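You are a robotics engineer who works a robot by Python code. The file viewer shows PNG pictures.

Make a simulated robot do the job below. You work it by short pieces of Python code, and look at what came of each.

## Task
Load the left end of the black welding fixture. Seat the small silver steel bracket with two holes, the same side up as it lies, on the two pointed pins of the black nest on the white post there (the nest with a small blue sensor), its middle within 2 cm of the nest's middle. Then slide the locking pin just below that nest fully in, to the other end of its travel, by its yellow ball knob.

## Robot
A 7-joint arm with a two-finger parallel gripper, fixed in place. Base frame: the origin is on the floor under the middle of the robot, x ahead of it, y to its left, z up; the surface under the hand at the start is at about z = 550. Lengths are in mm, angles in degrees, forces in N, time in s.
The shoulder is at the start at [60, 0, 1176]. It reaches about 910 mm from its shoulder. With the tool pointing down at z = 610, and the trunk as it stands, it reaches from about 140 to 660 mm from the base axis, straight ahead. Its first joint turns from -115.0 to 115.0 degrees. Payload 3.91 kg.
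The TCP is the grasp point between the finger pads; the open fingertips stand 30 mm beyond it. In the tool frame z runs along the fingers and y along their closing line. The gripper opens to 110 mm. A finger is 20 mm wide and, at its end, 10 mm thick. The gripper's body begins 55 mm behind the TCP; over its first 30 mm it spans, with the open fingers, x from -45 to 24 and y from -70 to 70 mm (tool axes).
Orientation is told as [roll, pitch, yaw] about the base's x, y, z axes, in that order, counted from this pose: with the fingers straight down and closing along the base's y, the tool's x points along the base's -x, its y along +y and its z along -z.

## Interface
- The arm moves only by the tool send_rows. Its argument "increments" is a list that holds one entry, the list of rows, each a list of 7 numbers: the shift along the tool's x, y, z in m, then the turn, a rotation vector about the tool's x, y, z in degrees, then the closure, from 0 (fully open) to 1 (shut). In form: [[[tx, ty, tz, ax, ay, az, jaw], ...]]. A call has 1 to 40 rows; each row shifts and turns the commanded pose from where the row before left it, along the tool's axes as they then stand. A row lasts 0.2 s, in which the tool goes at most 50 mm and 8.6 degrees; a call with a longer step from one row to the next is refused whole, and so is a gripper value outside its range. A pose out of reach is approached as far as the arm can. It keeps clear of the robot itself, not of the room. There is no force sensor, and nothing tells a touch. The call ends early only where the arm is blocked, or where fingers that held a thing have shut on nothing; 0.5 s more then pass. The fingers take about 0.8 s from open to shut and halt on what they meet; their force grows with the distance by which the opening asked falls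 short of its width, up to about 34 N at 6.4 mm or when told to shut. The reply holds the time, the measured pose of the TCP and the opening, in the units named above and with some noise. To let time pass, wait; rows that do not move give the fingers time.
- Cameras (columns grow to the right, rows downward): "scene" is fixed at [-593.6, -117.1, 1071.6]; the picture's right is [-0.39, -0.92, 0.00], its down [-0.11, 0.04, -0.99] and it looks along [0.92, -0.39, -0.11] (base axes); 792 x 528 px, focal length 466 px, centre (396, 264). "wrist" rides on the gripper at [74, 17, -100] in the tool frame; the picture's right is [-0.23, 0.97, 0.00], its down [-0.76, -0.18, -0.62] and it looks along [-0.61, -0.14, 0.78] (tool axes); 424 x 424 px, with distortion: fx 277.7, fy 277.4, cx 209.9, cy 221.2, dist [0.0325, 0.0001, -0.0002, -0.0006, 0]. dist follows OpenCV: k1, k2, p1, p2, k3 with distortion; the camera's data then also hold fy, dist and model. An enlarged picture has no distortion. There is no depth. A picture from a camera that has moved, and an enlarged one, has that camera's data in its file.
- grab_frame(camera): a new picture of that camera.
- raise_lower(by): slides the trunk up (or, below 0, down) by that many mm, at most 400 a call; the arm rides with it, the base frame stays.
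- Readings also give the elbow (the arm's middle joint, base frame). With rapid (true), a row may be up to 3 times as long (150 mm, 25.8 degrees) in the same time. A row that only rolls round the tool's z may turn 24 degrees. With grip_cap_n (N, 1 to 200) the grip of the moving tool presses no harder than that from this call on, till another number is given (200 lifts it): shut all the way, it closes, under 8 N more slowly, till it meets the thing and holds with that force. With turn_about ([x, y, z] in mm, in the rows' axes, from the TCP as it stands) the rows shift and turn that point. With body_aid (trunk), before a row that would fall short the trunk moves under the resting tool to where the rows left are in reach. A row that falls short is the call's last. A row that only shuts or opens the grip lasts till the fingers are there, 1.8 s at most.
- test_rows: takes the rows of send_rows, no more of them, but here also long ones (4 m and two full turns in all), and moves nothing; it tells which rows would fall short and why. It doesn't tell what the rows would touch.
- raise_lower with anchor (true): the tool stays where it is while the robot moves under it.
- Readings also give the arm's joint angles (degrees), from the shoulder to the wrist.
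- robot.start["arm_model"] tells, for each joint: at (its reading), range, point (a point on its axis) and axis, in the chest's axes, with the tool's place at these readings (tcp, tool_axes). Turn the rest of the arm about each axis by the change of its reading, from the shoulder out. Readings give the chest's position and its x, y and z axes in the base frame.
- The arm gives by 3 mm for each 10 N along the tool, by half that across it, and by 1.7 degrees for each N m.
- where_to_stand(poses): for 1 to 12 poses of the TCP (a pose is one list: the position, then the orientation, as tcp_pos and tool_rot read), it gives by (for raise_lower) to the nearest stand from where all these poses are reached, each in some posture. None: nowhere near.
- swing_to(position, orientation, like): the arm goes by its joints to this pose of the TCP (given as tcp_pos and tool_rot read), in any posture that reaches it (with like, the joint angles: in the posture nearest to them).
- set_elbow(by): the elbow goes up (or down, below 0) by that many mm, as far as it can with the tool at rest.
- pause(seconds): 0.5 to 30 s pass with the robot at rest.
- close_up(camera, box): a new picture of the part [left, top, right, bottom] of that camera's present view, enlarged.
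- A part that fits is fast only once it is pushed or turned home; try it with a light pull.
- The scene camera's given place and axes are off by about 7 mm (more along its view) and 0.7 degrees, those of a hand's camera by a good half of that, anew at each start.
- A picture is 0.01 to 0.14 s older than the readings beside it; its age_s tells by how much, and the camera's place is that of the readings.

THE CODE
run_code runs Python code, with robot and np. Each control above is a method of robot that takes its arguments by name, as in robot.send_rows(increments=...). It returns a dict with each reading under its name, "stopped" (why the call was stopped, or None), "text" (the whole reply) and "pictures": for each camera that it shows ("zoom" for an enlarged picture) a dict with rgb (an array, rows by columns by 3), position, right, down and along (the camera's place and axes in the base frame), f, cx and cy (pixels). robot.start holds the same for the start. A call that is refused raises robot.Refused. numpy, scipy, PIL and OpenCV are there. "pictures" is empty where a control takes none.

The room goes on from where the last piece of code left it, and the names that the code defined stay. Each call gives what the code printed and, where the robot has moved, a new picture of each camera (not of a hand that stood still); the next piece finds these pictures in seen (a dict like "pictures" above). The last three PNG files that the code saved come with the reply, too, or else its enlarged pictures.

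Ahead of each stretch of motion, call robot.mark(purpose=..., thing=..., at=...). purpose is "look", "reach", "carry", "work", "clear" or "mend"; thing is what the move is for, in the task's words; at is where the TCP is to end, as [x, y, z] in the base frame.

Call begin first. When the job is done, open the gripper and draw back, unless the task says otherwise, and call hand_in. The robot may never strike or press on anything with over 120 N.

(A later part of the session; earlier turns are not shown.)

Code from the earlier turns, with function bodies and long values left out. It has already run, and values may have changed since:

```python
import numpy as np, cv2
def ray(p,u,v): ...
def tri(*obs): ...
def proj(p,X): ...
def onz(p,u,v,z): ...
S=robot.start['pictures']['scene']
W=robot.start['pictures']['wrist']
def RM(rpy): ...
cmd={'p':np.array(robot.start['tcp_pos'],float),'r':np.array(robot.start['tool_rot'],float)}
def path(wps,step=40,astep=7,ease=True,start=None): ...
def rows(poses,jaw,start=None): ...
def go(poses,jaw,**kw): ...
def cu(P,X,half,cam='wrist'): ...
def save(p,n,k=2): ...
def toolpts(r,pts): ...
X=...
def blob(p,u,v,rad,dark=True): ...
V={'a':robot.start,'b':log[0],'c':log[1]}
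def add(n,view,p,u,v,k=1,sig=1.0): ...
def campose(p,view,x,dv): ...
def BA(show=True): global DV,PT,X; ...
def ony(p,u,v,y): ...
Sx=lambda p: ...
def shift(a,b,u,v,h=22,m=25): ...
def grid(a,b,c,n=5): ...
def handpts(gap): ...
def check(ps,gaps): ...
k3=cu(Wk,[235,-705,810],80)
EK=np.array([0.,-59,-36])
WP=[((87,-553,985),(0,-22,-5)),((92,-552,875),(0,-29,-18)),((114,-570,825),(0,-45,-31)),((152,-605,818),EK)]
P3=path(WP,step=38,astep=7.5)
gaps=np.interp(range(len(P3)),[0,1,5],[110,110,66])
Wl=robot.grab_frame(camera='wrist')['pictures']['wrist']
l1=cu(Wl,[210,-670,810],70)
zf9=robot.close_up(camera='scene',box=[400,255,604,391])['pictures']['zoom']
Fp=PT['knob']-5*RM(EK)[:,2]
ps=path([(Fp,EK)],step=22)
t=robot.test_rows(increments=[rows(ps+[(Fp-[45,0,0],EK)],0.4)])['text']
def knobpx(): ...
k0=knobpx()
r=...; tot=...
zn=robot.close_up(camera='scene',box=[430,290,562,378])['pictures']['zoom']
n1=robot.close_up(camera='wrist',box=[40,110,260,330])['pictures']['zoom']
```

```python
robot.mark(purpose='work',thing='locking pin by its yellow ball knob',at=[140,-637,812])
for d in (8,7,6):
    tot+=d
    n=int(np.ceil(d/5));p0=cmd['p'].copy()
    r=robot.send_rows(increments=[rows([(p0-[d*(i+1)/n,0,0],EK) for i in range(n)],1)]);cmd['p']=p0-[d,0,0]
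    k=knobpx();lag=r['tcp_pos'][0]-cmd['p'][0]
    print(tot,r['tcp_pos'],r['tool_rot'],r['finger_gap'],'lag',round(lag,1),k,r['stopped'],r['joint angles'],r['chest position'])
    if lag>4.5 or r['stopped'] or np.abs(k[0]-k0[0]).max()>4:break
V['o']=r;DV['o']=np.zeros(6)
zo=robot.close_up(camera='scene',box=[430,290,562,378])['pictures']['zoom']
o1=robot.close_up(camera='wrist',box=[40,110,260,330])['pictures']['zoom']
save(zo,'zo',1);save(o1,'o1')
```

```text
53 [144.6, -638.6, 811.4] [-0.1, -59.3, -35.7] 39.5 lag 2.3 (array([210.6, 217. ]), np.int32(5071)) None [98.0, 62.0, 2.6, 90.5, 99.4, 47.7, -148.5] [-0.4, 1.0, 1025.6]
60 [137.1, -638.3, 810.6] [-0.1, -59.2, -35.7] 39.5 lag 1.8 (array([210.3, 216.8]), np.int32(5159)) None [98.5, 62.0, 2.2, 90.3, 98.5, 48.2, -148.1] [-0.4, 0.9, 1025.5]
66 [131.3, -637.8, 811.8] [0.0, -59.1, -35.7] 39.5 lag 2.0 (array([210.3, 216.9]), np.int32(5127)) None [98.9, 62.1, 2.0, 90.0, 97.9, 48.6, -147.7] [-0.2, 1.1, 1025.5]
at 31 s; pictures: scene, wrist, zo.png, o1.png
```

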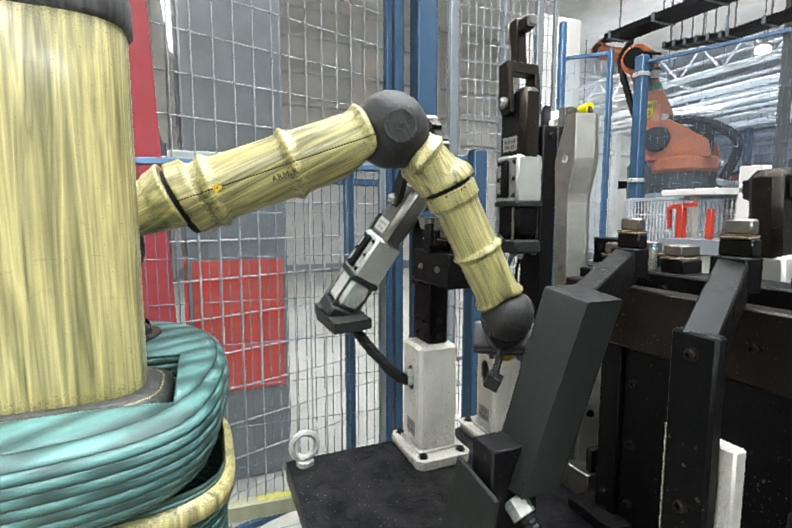

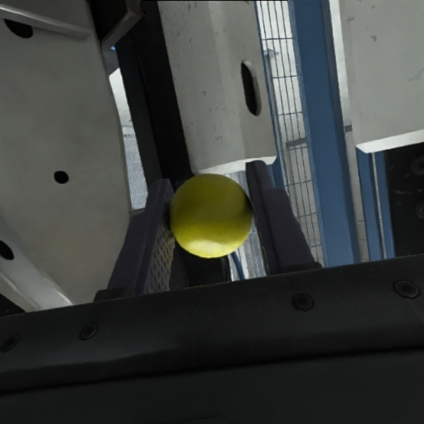

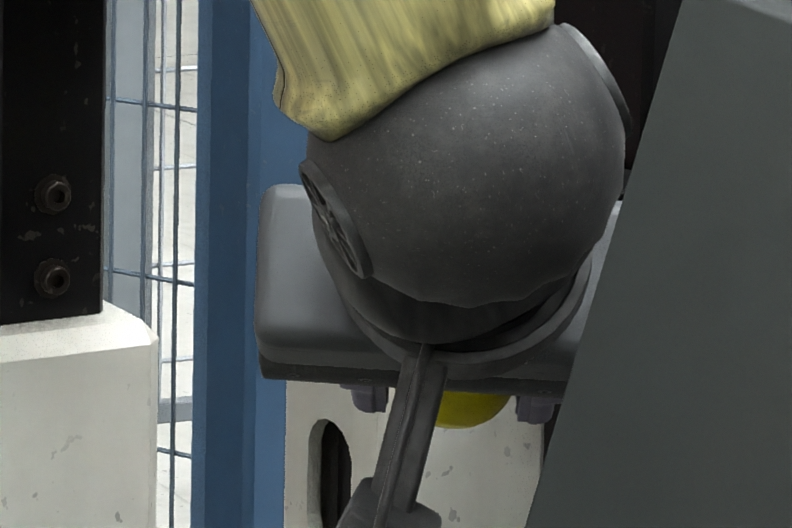

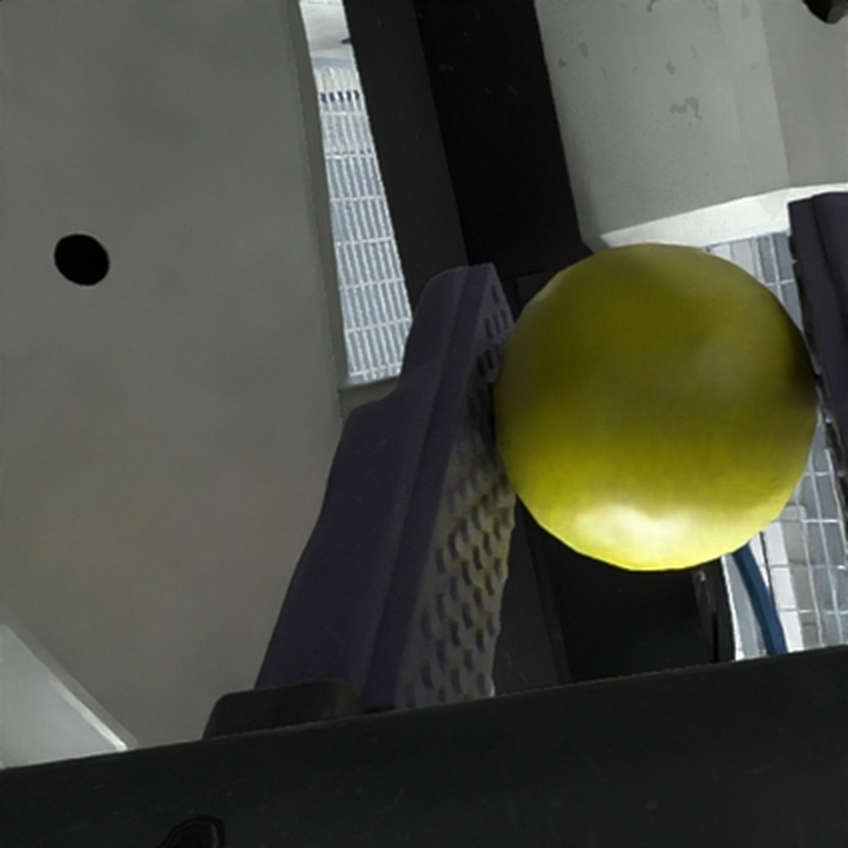

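```python
kt=RM(V['m']['tool_rot']).T@(PT['knob']-np.array(V['m']['tcp_pos']));print(kt)
K0=cmd['p']+RM(EK)@kt
E2=np.array([0.,-51,-40])
def kp(dx,e): return (K0-[dx,0,0]-RM(e)@kt,e)
ps=[kp(dx,EK+(E2-EK)*f) for dx,f in ((1.5,.35),(4,.7),(8,1))]
check([(cmd['p'],EK)]+ps+[kp(15,E2),kp(21,E2)],40)
print(robot.test_rows(increments=[rows(ps+[kp(21,E2)],1)])['text'])
robot.mark(purpose='work',thing='locking pin by its yellow ball knob',at=[122,-637,812])
for seg,dx in ((ps,8),([kp(11.5,E2),kp(15,E2)],15)):
    r=robot.send_rows(increments=[rows(seg,1)]);cmd['p'],cmd['r']=seg[-1][0].copy(),seg[-1][1].copy()
    k=knobpx();Km=toolpts(r,[kt])[0];lag=Km[0]-(K0[0]-dx)
    print(66+dx,r['tcp_pos'],r['tool_rot'],r['finger_gap'],'knob',Km.round(1),'lag',round(lag,1),k,r['stopped'])
    if lag>5.5 or r['stopped'] or np.abs(k[0]-k0[0]).max()>6:break
V['p']=r;DV['p']=np.zeros(6)
zp=robot.close_up(camera='scene',box=[430,270,592,378])['pictures']['zoom']
p1=robot.close_up(camera='wrist',box=[40,110,260,330])['pictures']['zoom']
save(zp,'zp',1);save(p1,'p1')
```

```text
[-1.37731747  0.45798659  3.78556278]
[ 129. -637.  812.] [  0. -59. -36.] {'nest': 38, 'brk': 133, 'clamp': 299, 'post': 91, 'pillar': 51, 'post2': 108} xmin -72.0 px margin -5.0
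[ 128. -637.  813.] [  0. -56. -37.] {'nest': 33, 'brk': 128, 'clamp': 294, 'post': 93, 'pillar': 52, 'post2': 109} xmin -66.0 px margin -2.0
[ 125. -637.  813.] [  0. -53. -39.] {'nest': 29, 'brk': 125, 'clamp': 290, 'post': 95, 'pillar': 52, 'post2': 110} xmin -62.0 px margin 0.0
[ 122. -637.  813.] [  0. -51. -40.] {'nest': 26, 'brk': 122, 'clamp': 287, 'post': 99, 'pillar': 52, 'post2': 113} xmin -59.0 px margin 1.0
[ 115. -637.  813.] [  0. -51. -40.] {'nest': 31, 'brk': 124, 'clamp': 290, 'post': 106, 'pillar': 52, 'post2': 119} xmin -66.0 px margin -27.0
[ 109. -637.  813.] [  0. -51. -40.] {'nest': 35, 'brk': 125, 'clamp': 292, 'post': 112, 'pillar': 52, 'post2': 124} xmin -72.0 px margin -30.0
every row is in reach
74 [120.1, -637.1, 811.7] [-0.1, -51.0, -38.9] 39.5 knob [ 123.3 -639.1  810.4] lag -1.4 (array([210. , 216.3]), np.int32(5254)) None
81 [120.1, -637.1, 811.7] [0.0, -51.0, -38.9] 39.5 knob [ 123.4 -639.1  810.4] lag 5.6 (array([209.9, 216.2]), np.int32(5316)) None
at 33 s; pictures: scene, wrist, zp.png, p1.png
```

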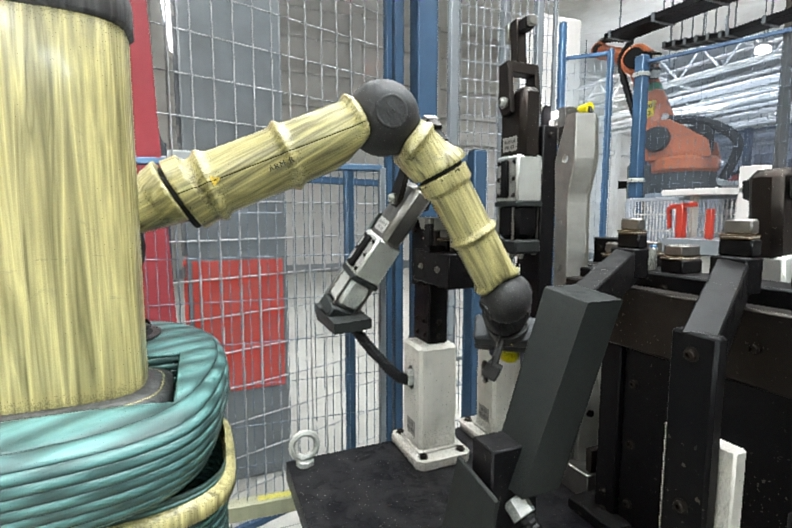

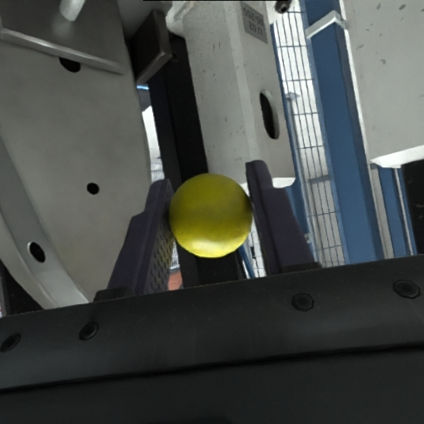

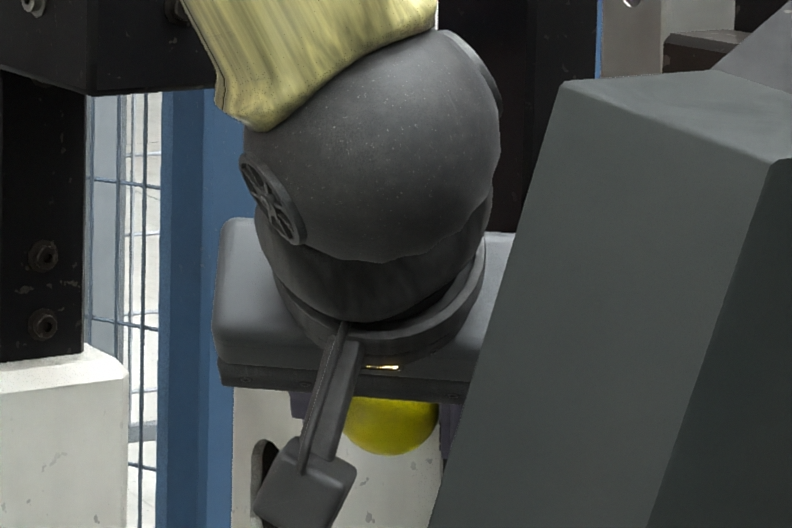

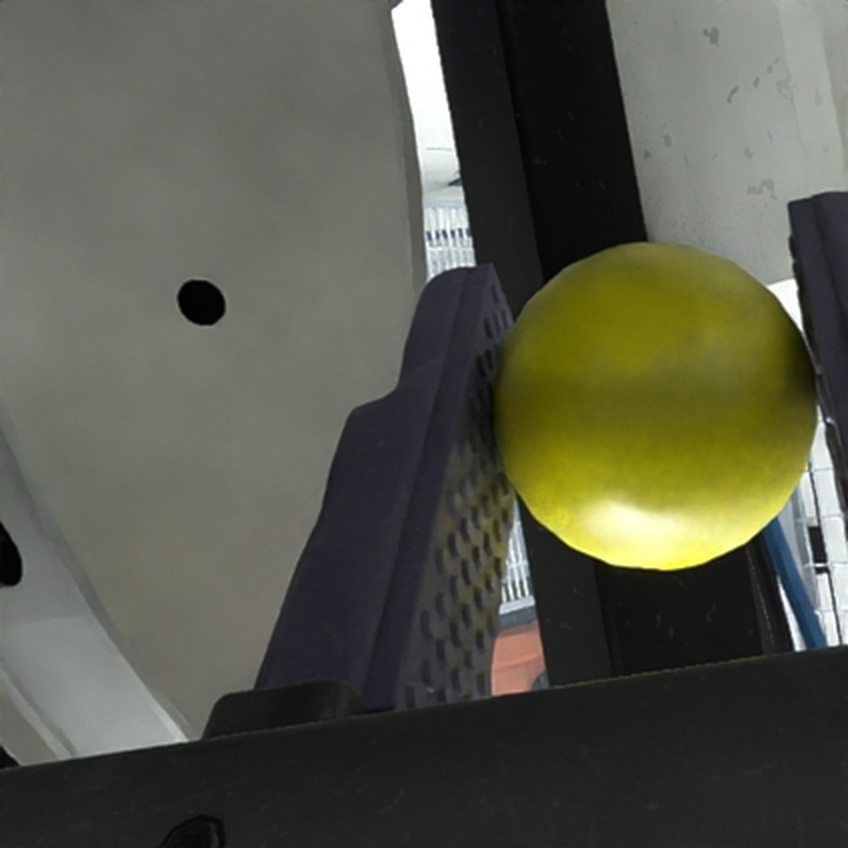

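```python
robot.mark(purpose='work',thing='locking pin by its yellow ball knob',at=[120,-637,812])
r=go([kp(19,E2)],1)
print(toolpts(r,[kt])[0].round(1),knobpx())
```

```text
cmd [ 110.6 -637.3  813. ] [  0. -51. -40.]
time_s: 33.6
tcp_pos: [120.0, -637.1, 811.7]
tool_rot: [-0.2, -51.1, -39.0]
finger_gap: 39.5
joint angles: [96.3, 59.1, -1.2, 91.0, 94.8, 42.2, -140.5]
elbow: [20.9, -351.4, 1192.4]
joints allow a turn about the tool's z of: [310.0, -30.0]
trunk travel left (down, up): [-611.0, 379.0]
chest position: [2.0, -0.7, 1025.0]
chest axes: [[1.0, 0.0005, -0.0018], [-0.0005, 1.0, 0.0007], [0.0018, -0.0007, 1.0]]
[ 123.2 -639.2  810.4] (array([210.2, 216.5]), np.int32(5162))
at 34 s; pictures: scene, wrist
```

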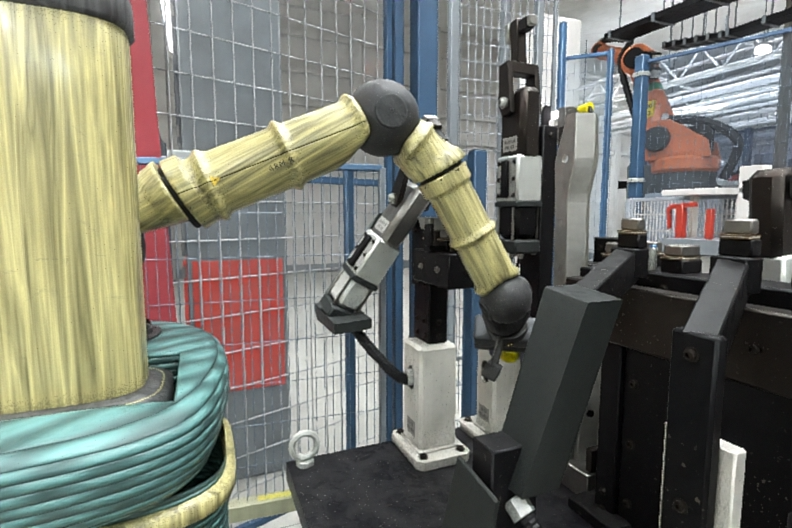

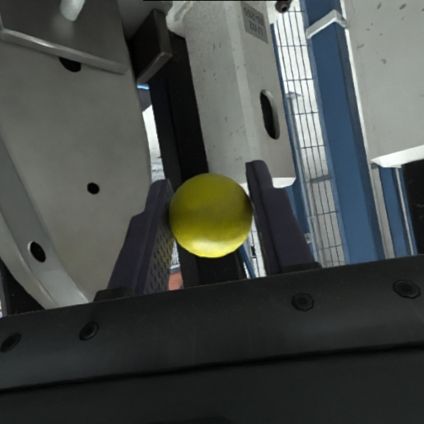

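```python
rel=(np.array([118.3,-637.2,812.5]),np.array([0.,-51,-39.3]))
WP=[((100,-621,852),(0,-39,-39)),((80,-585,900),(0,-28,-28)),((68,-535,1000),(0,-18,-10))]
P4=path(WP,step=30,astep=6,start=rel)
check(P4,70)
Kend=np.array([123.2,-639.5,810])
print([int(np.linalg.norm(p+handpts(70)@RM(e).T-Kend,axis=1).min()-20) for p,e in P4])
print(robot.test_rows(increments=[rows([rel]+P4,0.36)])['text'])
```

```text
[ 114. -634.  822.] [  0. -48. -39.] {'nest': 22, 'brk': 112, 'clamp': 278, 'post': 96, 'pillar': 44, 'post2': 122} xmin -63.0 px margin -24.0
[ 105. -627.  840.] [  0. -42. -39.] {'nest': 11, 'brk': 90, 'clamp': 255, 'post': 106, 'pillar': 52, 'post2': 138} xmin -60.0 px margin -21.0
[  97. -618.  858.] [  0. -37. -39.] {'nest': 4, 'brk': 72, 'clamp': 237, 'post': 115, 'pillar': 62, 'post2': 156} xmin -58.0 px margin -18.0
[  89. -605.  874.] [  0. -33. -35.] {'nest': 11, 'brk': 59, 'clamp': 225, 'post': 126, 'pillar': 72, 'post2': 177} xmin -60.0 px margin -14.0
[  82. -591.  891.] [  0. -29. -30.] {'nest': 19, 'brk': 52, 'clamp': 216, 'post': 136, 'pillar': 80, 'post2': 200} xmin -61.0 px margin -11.0
[  78. -578.  911.] [  0. -26. -26.] {'nest': 24, 'brk': 47, 'clamp': 204, 'post': 144, 'pillar': 88, 'post2': 216} xmin -60.0 px margin -4.0
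[  74. -566.  934.] [  0. -24. -21.] {'nest': 32, 'brk': 43, 'clamp': 192, 'post': 152, 'pillar': 98, 'post2': 232} xmin -62.0 px margin 4.0
[  71. -553.  959.] [  0. -21. -17.] {'nest': 41, 'brk': 43, 'clamp': 182, 'post': 160, 'pillar': 108, 'post2': 250} xmin -65.0 px margin 13.0
[  68. -541.  986.] [  0. -19. -12.] {'nest': 50, 'brk': 49, 'clamp': 171, 'post': 169, 'pillar': 120, 'post2': 269} xmin -67.0 px margin 24.0
[  68. -535. 1000.] [  0. -18. -10.] {'nest': 56, 'brk': 51, 'clamp': 165, 'post': 176, 'pillar': 126, 'post2': 280} xmin -67.0 px margin 29.0
[13, 14, 24, 36, 51, 70, 92, 117, 144, 158]
every row is in reach
at 34 s; pictures: scene, wrist
```

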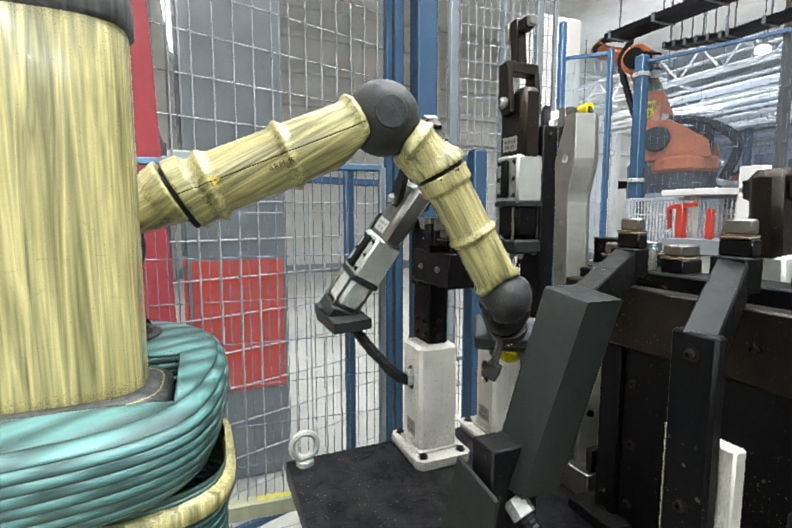

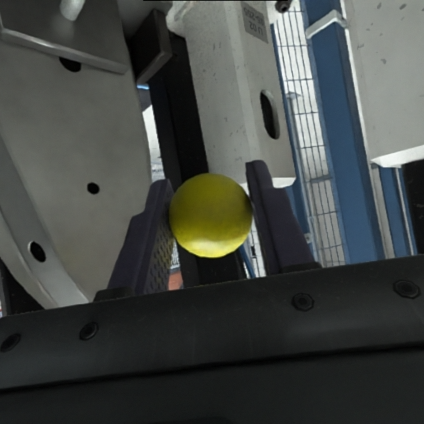

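```python
WP=[((91,-612,828),(0,-43,-40)),((80,-575,850),(0,-35,-30)),((77,-550,900),(0,-27,-19)),((70,-535,1000),(0,-18,-10))]
P4=path(WP,step=30,astep=6,start=rel)
check(P4,68)
print([int(np.linalg.norm(p+handpts(68)@RM(e).T-Kend,axis=1).min()-20) for p,e in P4])
Sc=Sx(S);Wa=campose(W,'a',X,DV)
for p,e in P4:
    Q=p+handpts(68)@RM(e).T;uv=np.array([proj(Sc,q) for q in Q]);m=543-(uv[:,1]-287)*0.28-uv[:,0]
    s_=(m<0)&(uv[:,1]>284)
    print(p.round(),Q[s_,0].min().round() if s_.any() else None, min([proj(Wa,q)[1] for q in Q[s_]]).round() if s_.any() else None)
```

```text
[ 107. -628.  818.] [  0. -48. -40.] {'nest': 30, 'brk': 117, 'clamp': 284, 'post': 104, 'pillar': 51, 'post2': 130} xmin -69.0 px margin -26.0
[  91. -612.  828.] [  0. -43. -40.] {'nest': 30, 'brk': 107, 'clamp': 275, 'post': 121, 'pillar': 68, 'post2': 155} xmin -74.0 px margin -24.0
[  84. -595.  837.] [  0. -39. -37.] {'nest': 29, 'brk': 99, 'clamp': 268, 'post': 129, 'pillar': 86, 'post2': 175} xmin -77.0 px margin -19.0
[  81. -579.  846.] [  0. -36. -31.] {'nest': 29, 'brk': 93, 'clamp': 261, 'post': 136, 'pillar': 99, 'post2': 193} xmin -80.0 px margin -14.0
[  79. -567.  861.] [  0. -33. -27.] {'nest': 31, 'brk': 84, 'clamp': 248, 'post': 141, 'pillar': 105, 'post2': 201} xmin -77.0 px margin -7.0
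[  78. -556.  882.] [  0. -29. -22.] {'nest': 38, 'brk': 74, 'clamp': 231, 'post': 146, 'pillar': 110, 'post2': 209} xmin -73.0 px margin 0.0
[  77. -549.  905.] [  0. -26. -18.] {'nest': 42, 'brk': 65, 'clamp': 214, 'post': 151, 'pillar': 115, 'post2': 220} xmin -67.0 px margin 7.0
[  75. -543.  929.] [  0. -24. -15.] {'nest': 44, 'brk': 56, 'clamp': 198, 'post': 156, 'pillar': 119, 'post2': 233} xmin -66.0 px margin 14.0
[  73. -538.  956.] [  0. -21. -13.] {'nest': 46, 'brk': 48, 'clamp': 184, 'post': 162, 'pillar': 123, 'post2': 249} xmin -65.0 px margin 21.0
[  71. -536.  985.] [  0. -19. -11.] {'nest': 50, 'brk': 48, 'clamp': 170, 'post': 169, 'pillar': 126, 'post2': 268} xmin -65.0 px margin 44.0
[  70. -535. 1000.] [  0. -18. -10.] {'nest': 54, 'brk': 49, 'clamp': 163, 'post': 174, 'pillar': 126, 'post2': 279} xmin -65.0 px margin 46.0
[13, 16, 19, 25, 36, 52, 71, 92, 117, 144, 158]
[ 107. -628.  818.] -11.0 15.0
[  91. -612.  828.] -24.0 5.0
[  84. -595.  837.] -27.0 1.0
[  81. -579.  846.] -26.0 1.0
[  79. -567.  861.] -23.0 5.0
[  78. -556.  882.] 6.0 30.0
[  77. -549.  905.] None None
[  75. -543.  929.] None None
[  73. -538.  956.] None None
[  71. -536.  985.] None None
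[  70. -535. 1000.] None None
at 34 s; pictures: none, as the robot has not moved
```

```python
robot.mark(purpose='clear',thing='yellow ball knob',at=[70,-535,1000])
gaps=np.interp(range(len(P4)),[0,5,len(P4)-2],[68,68,110])
r=go([rel,rel,rel]+P4,[1,1,1-68/110]+list(1-gaps/110))
V['q']=r;DV['q']=np.zeros(6)
Wq=robot.grab_frame(camera='wrist')['pictures']['wrist']
q3=cu(Wq,[170,-710,810],100)
zq=robot.close_up(camera='scene',box=[430,290,562,378])['pictures']['zoom']
zq2=robot.close_up(camera='scene',box=[390,180,522,268])['pictures']['zoom']
save(q3,'q3');save(zq,'zq',1);save(zq2,'zq2',1)
for dx in (70,75,80):print(dx,proj(campose(q3,'q',X,DV),PT['knob']-[dx,0,0])*2,proj(Sx(zq),PT['knob']-[dx,0,0]))
```

```text
cmd [  70. -535. 1000.] [  0. -18. -10.]
time_s: 37.5
tcp_pos: [70.4, -532.8, 999.6]
tool_rot: [-0.2, -17.9, -10.1]
finger_gap: 109.8
joint angles: [78.6, 35.0, -26.2, 90.1, 37.2, 63.1, -109.2]
elbow: [92.1, -247.8, 1327.2]
joints allow a turn about the tool's z of: [300.0, -80.0]
trunk travel left (down, up): [-611.0, 379.0]
chest position: [-0.5, 0.5, 1025.3]
chest axes: [[1.0, -0.0004, 0.0], [0.0004, 1.0, 0.0001], [0.0, -0.0001, 1.0]]
70 [516.72219831 245.73752469] [465.20444901 369.58741104]
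75 [504.92518136 231.25052781] [474.95972578 374.02891505]
80 [492.81991933 216.38499917] [484.81899331 378.51776526]
at 38 s; pictures: scene, wrist, q3.png, zq.png, zq2.png
```

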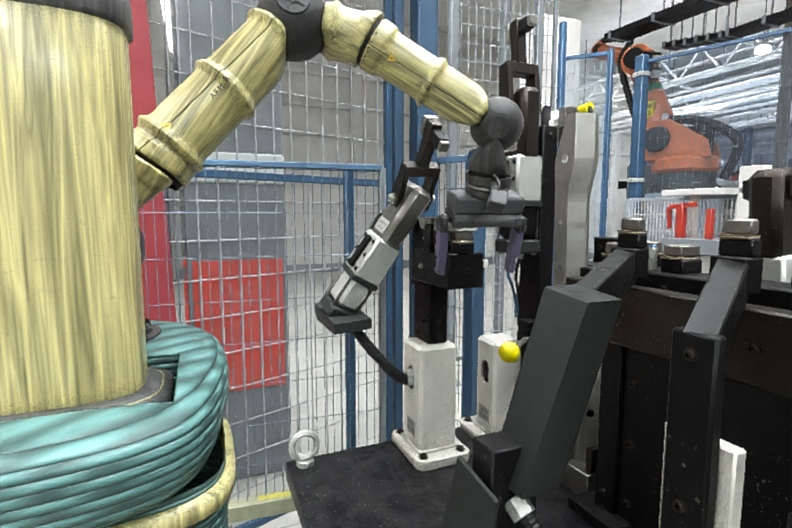

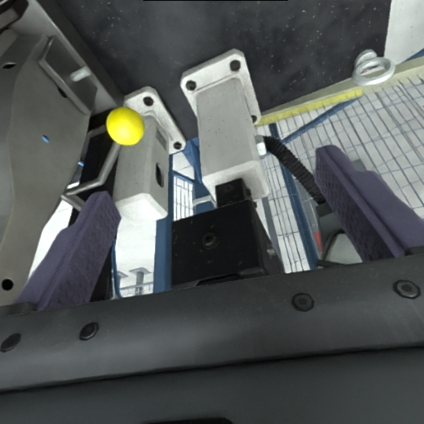

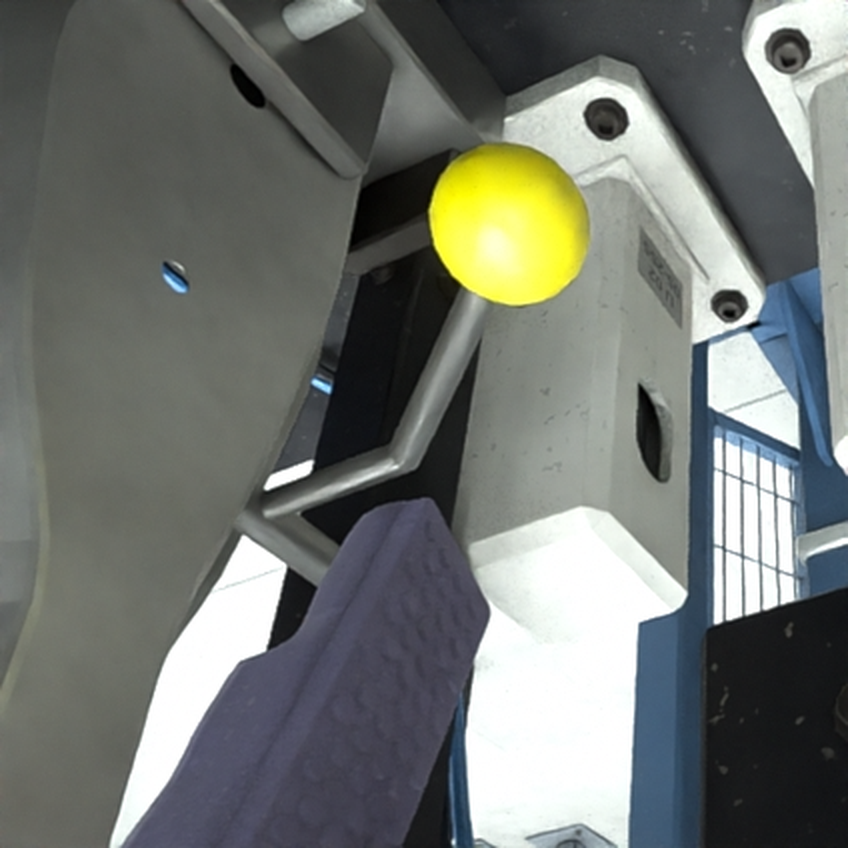

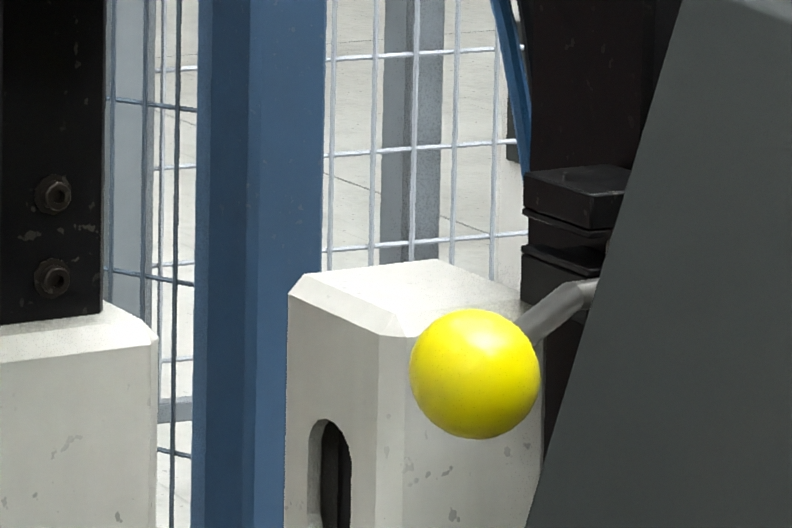

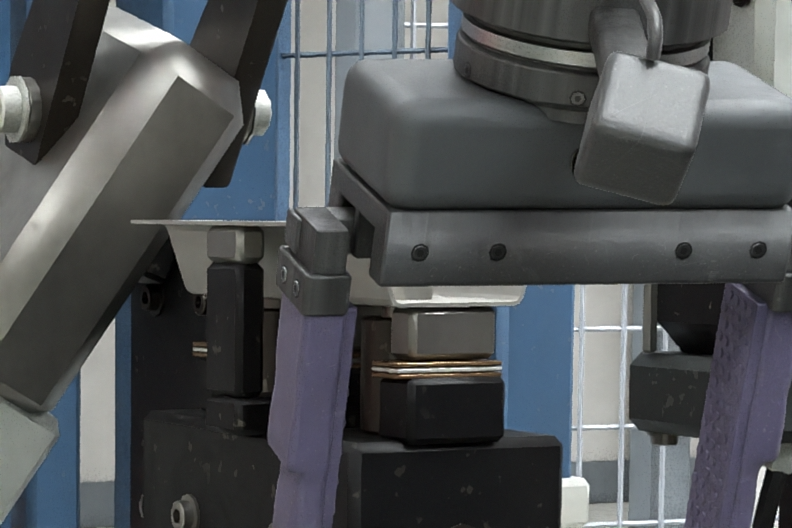

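```python
robot.mark(purpose='clear',thing='black nest',at=[55,-440,1130])
r=go(path([((55,-440,1130),(0,-14,-10))],step=42),0)
zr=robot.close_up(camera='scene',box=[390,180,522,268])['pictures']['zoom']
zr2=robot.close_up(camera='scene',box=[430,290,562,378])['pictures']['zoom']
```

```text
cmd [  55. -440. 1130.] [  0. -14. -10.]
time_s: 38.9
tcp_pos: [53.1, -438.2, 1129.9]
tool_rot: [-0.2, -14.1, -10.1]
finger_gap: 109.8
joint angles: [72.3, 15.1, -31.4, 95.7, 22.8, 73.3, -99.9]
elbow: [79.4, -132.5, 1394.0]
joints allow a turn about the tool's z of: [310.0, -80.0]
trunk travel left (down, up): [-611.0, 379.0]
chest position: [-0.4, 0.7, 1025.3]
chest axes: [[1.0, -0.0002, 0.0001], [0.0002, 1.0, -0.0001], [-0.0001, 0.0001, 1.0]]
at 39 s; pictures: scene, wrist, 128_zoom.png, 129_zoom.png
```

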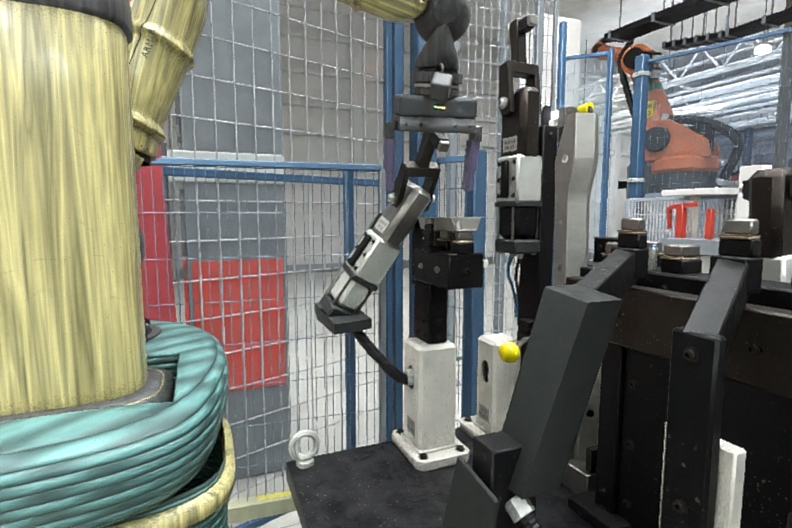

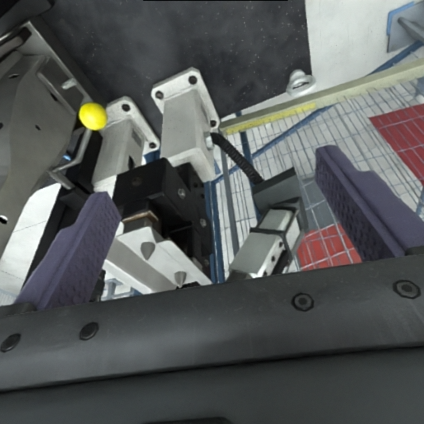

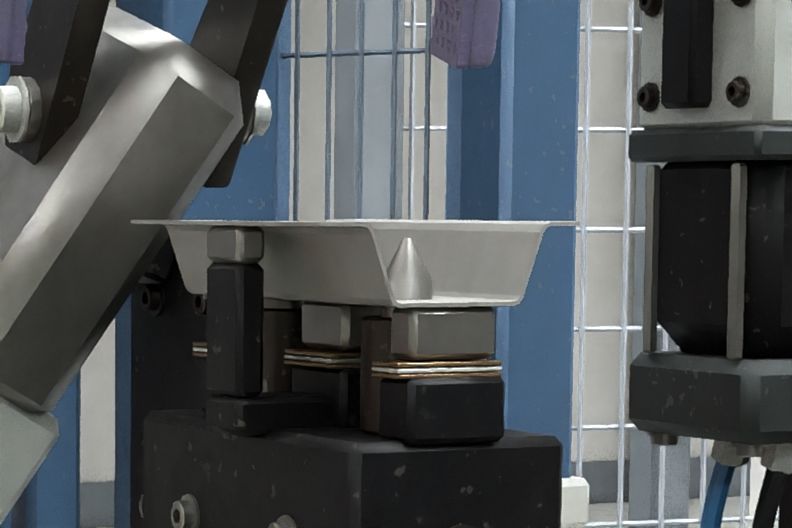

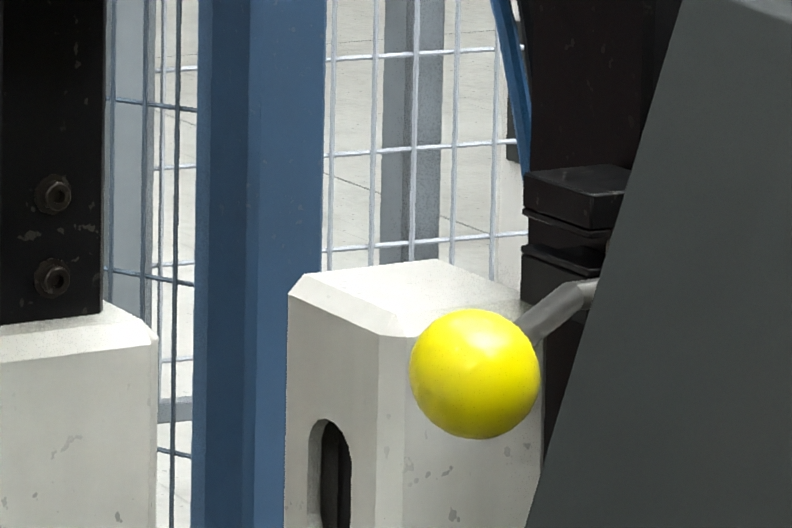

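Request:
hand_in()

```text
Handed in.
```

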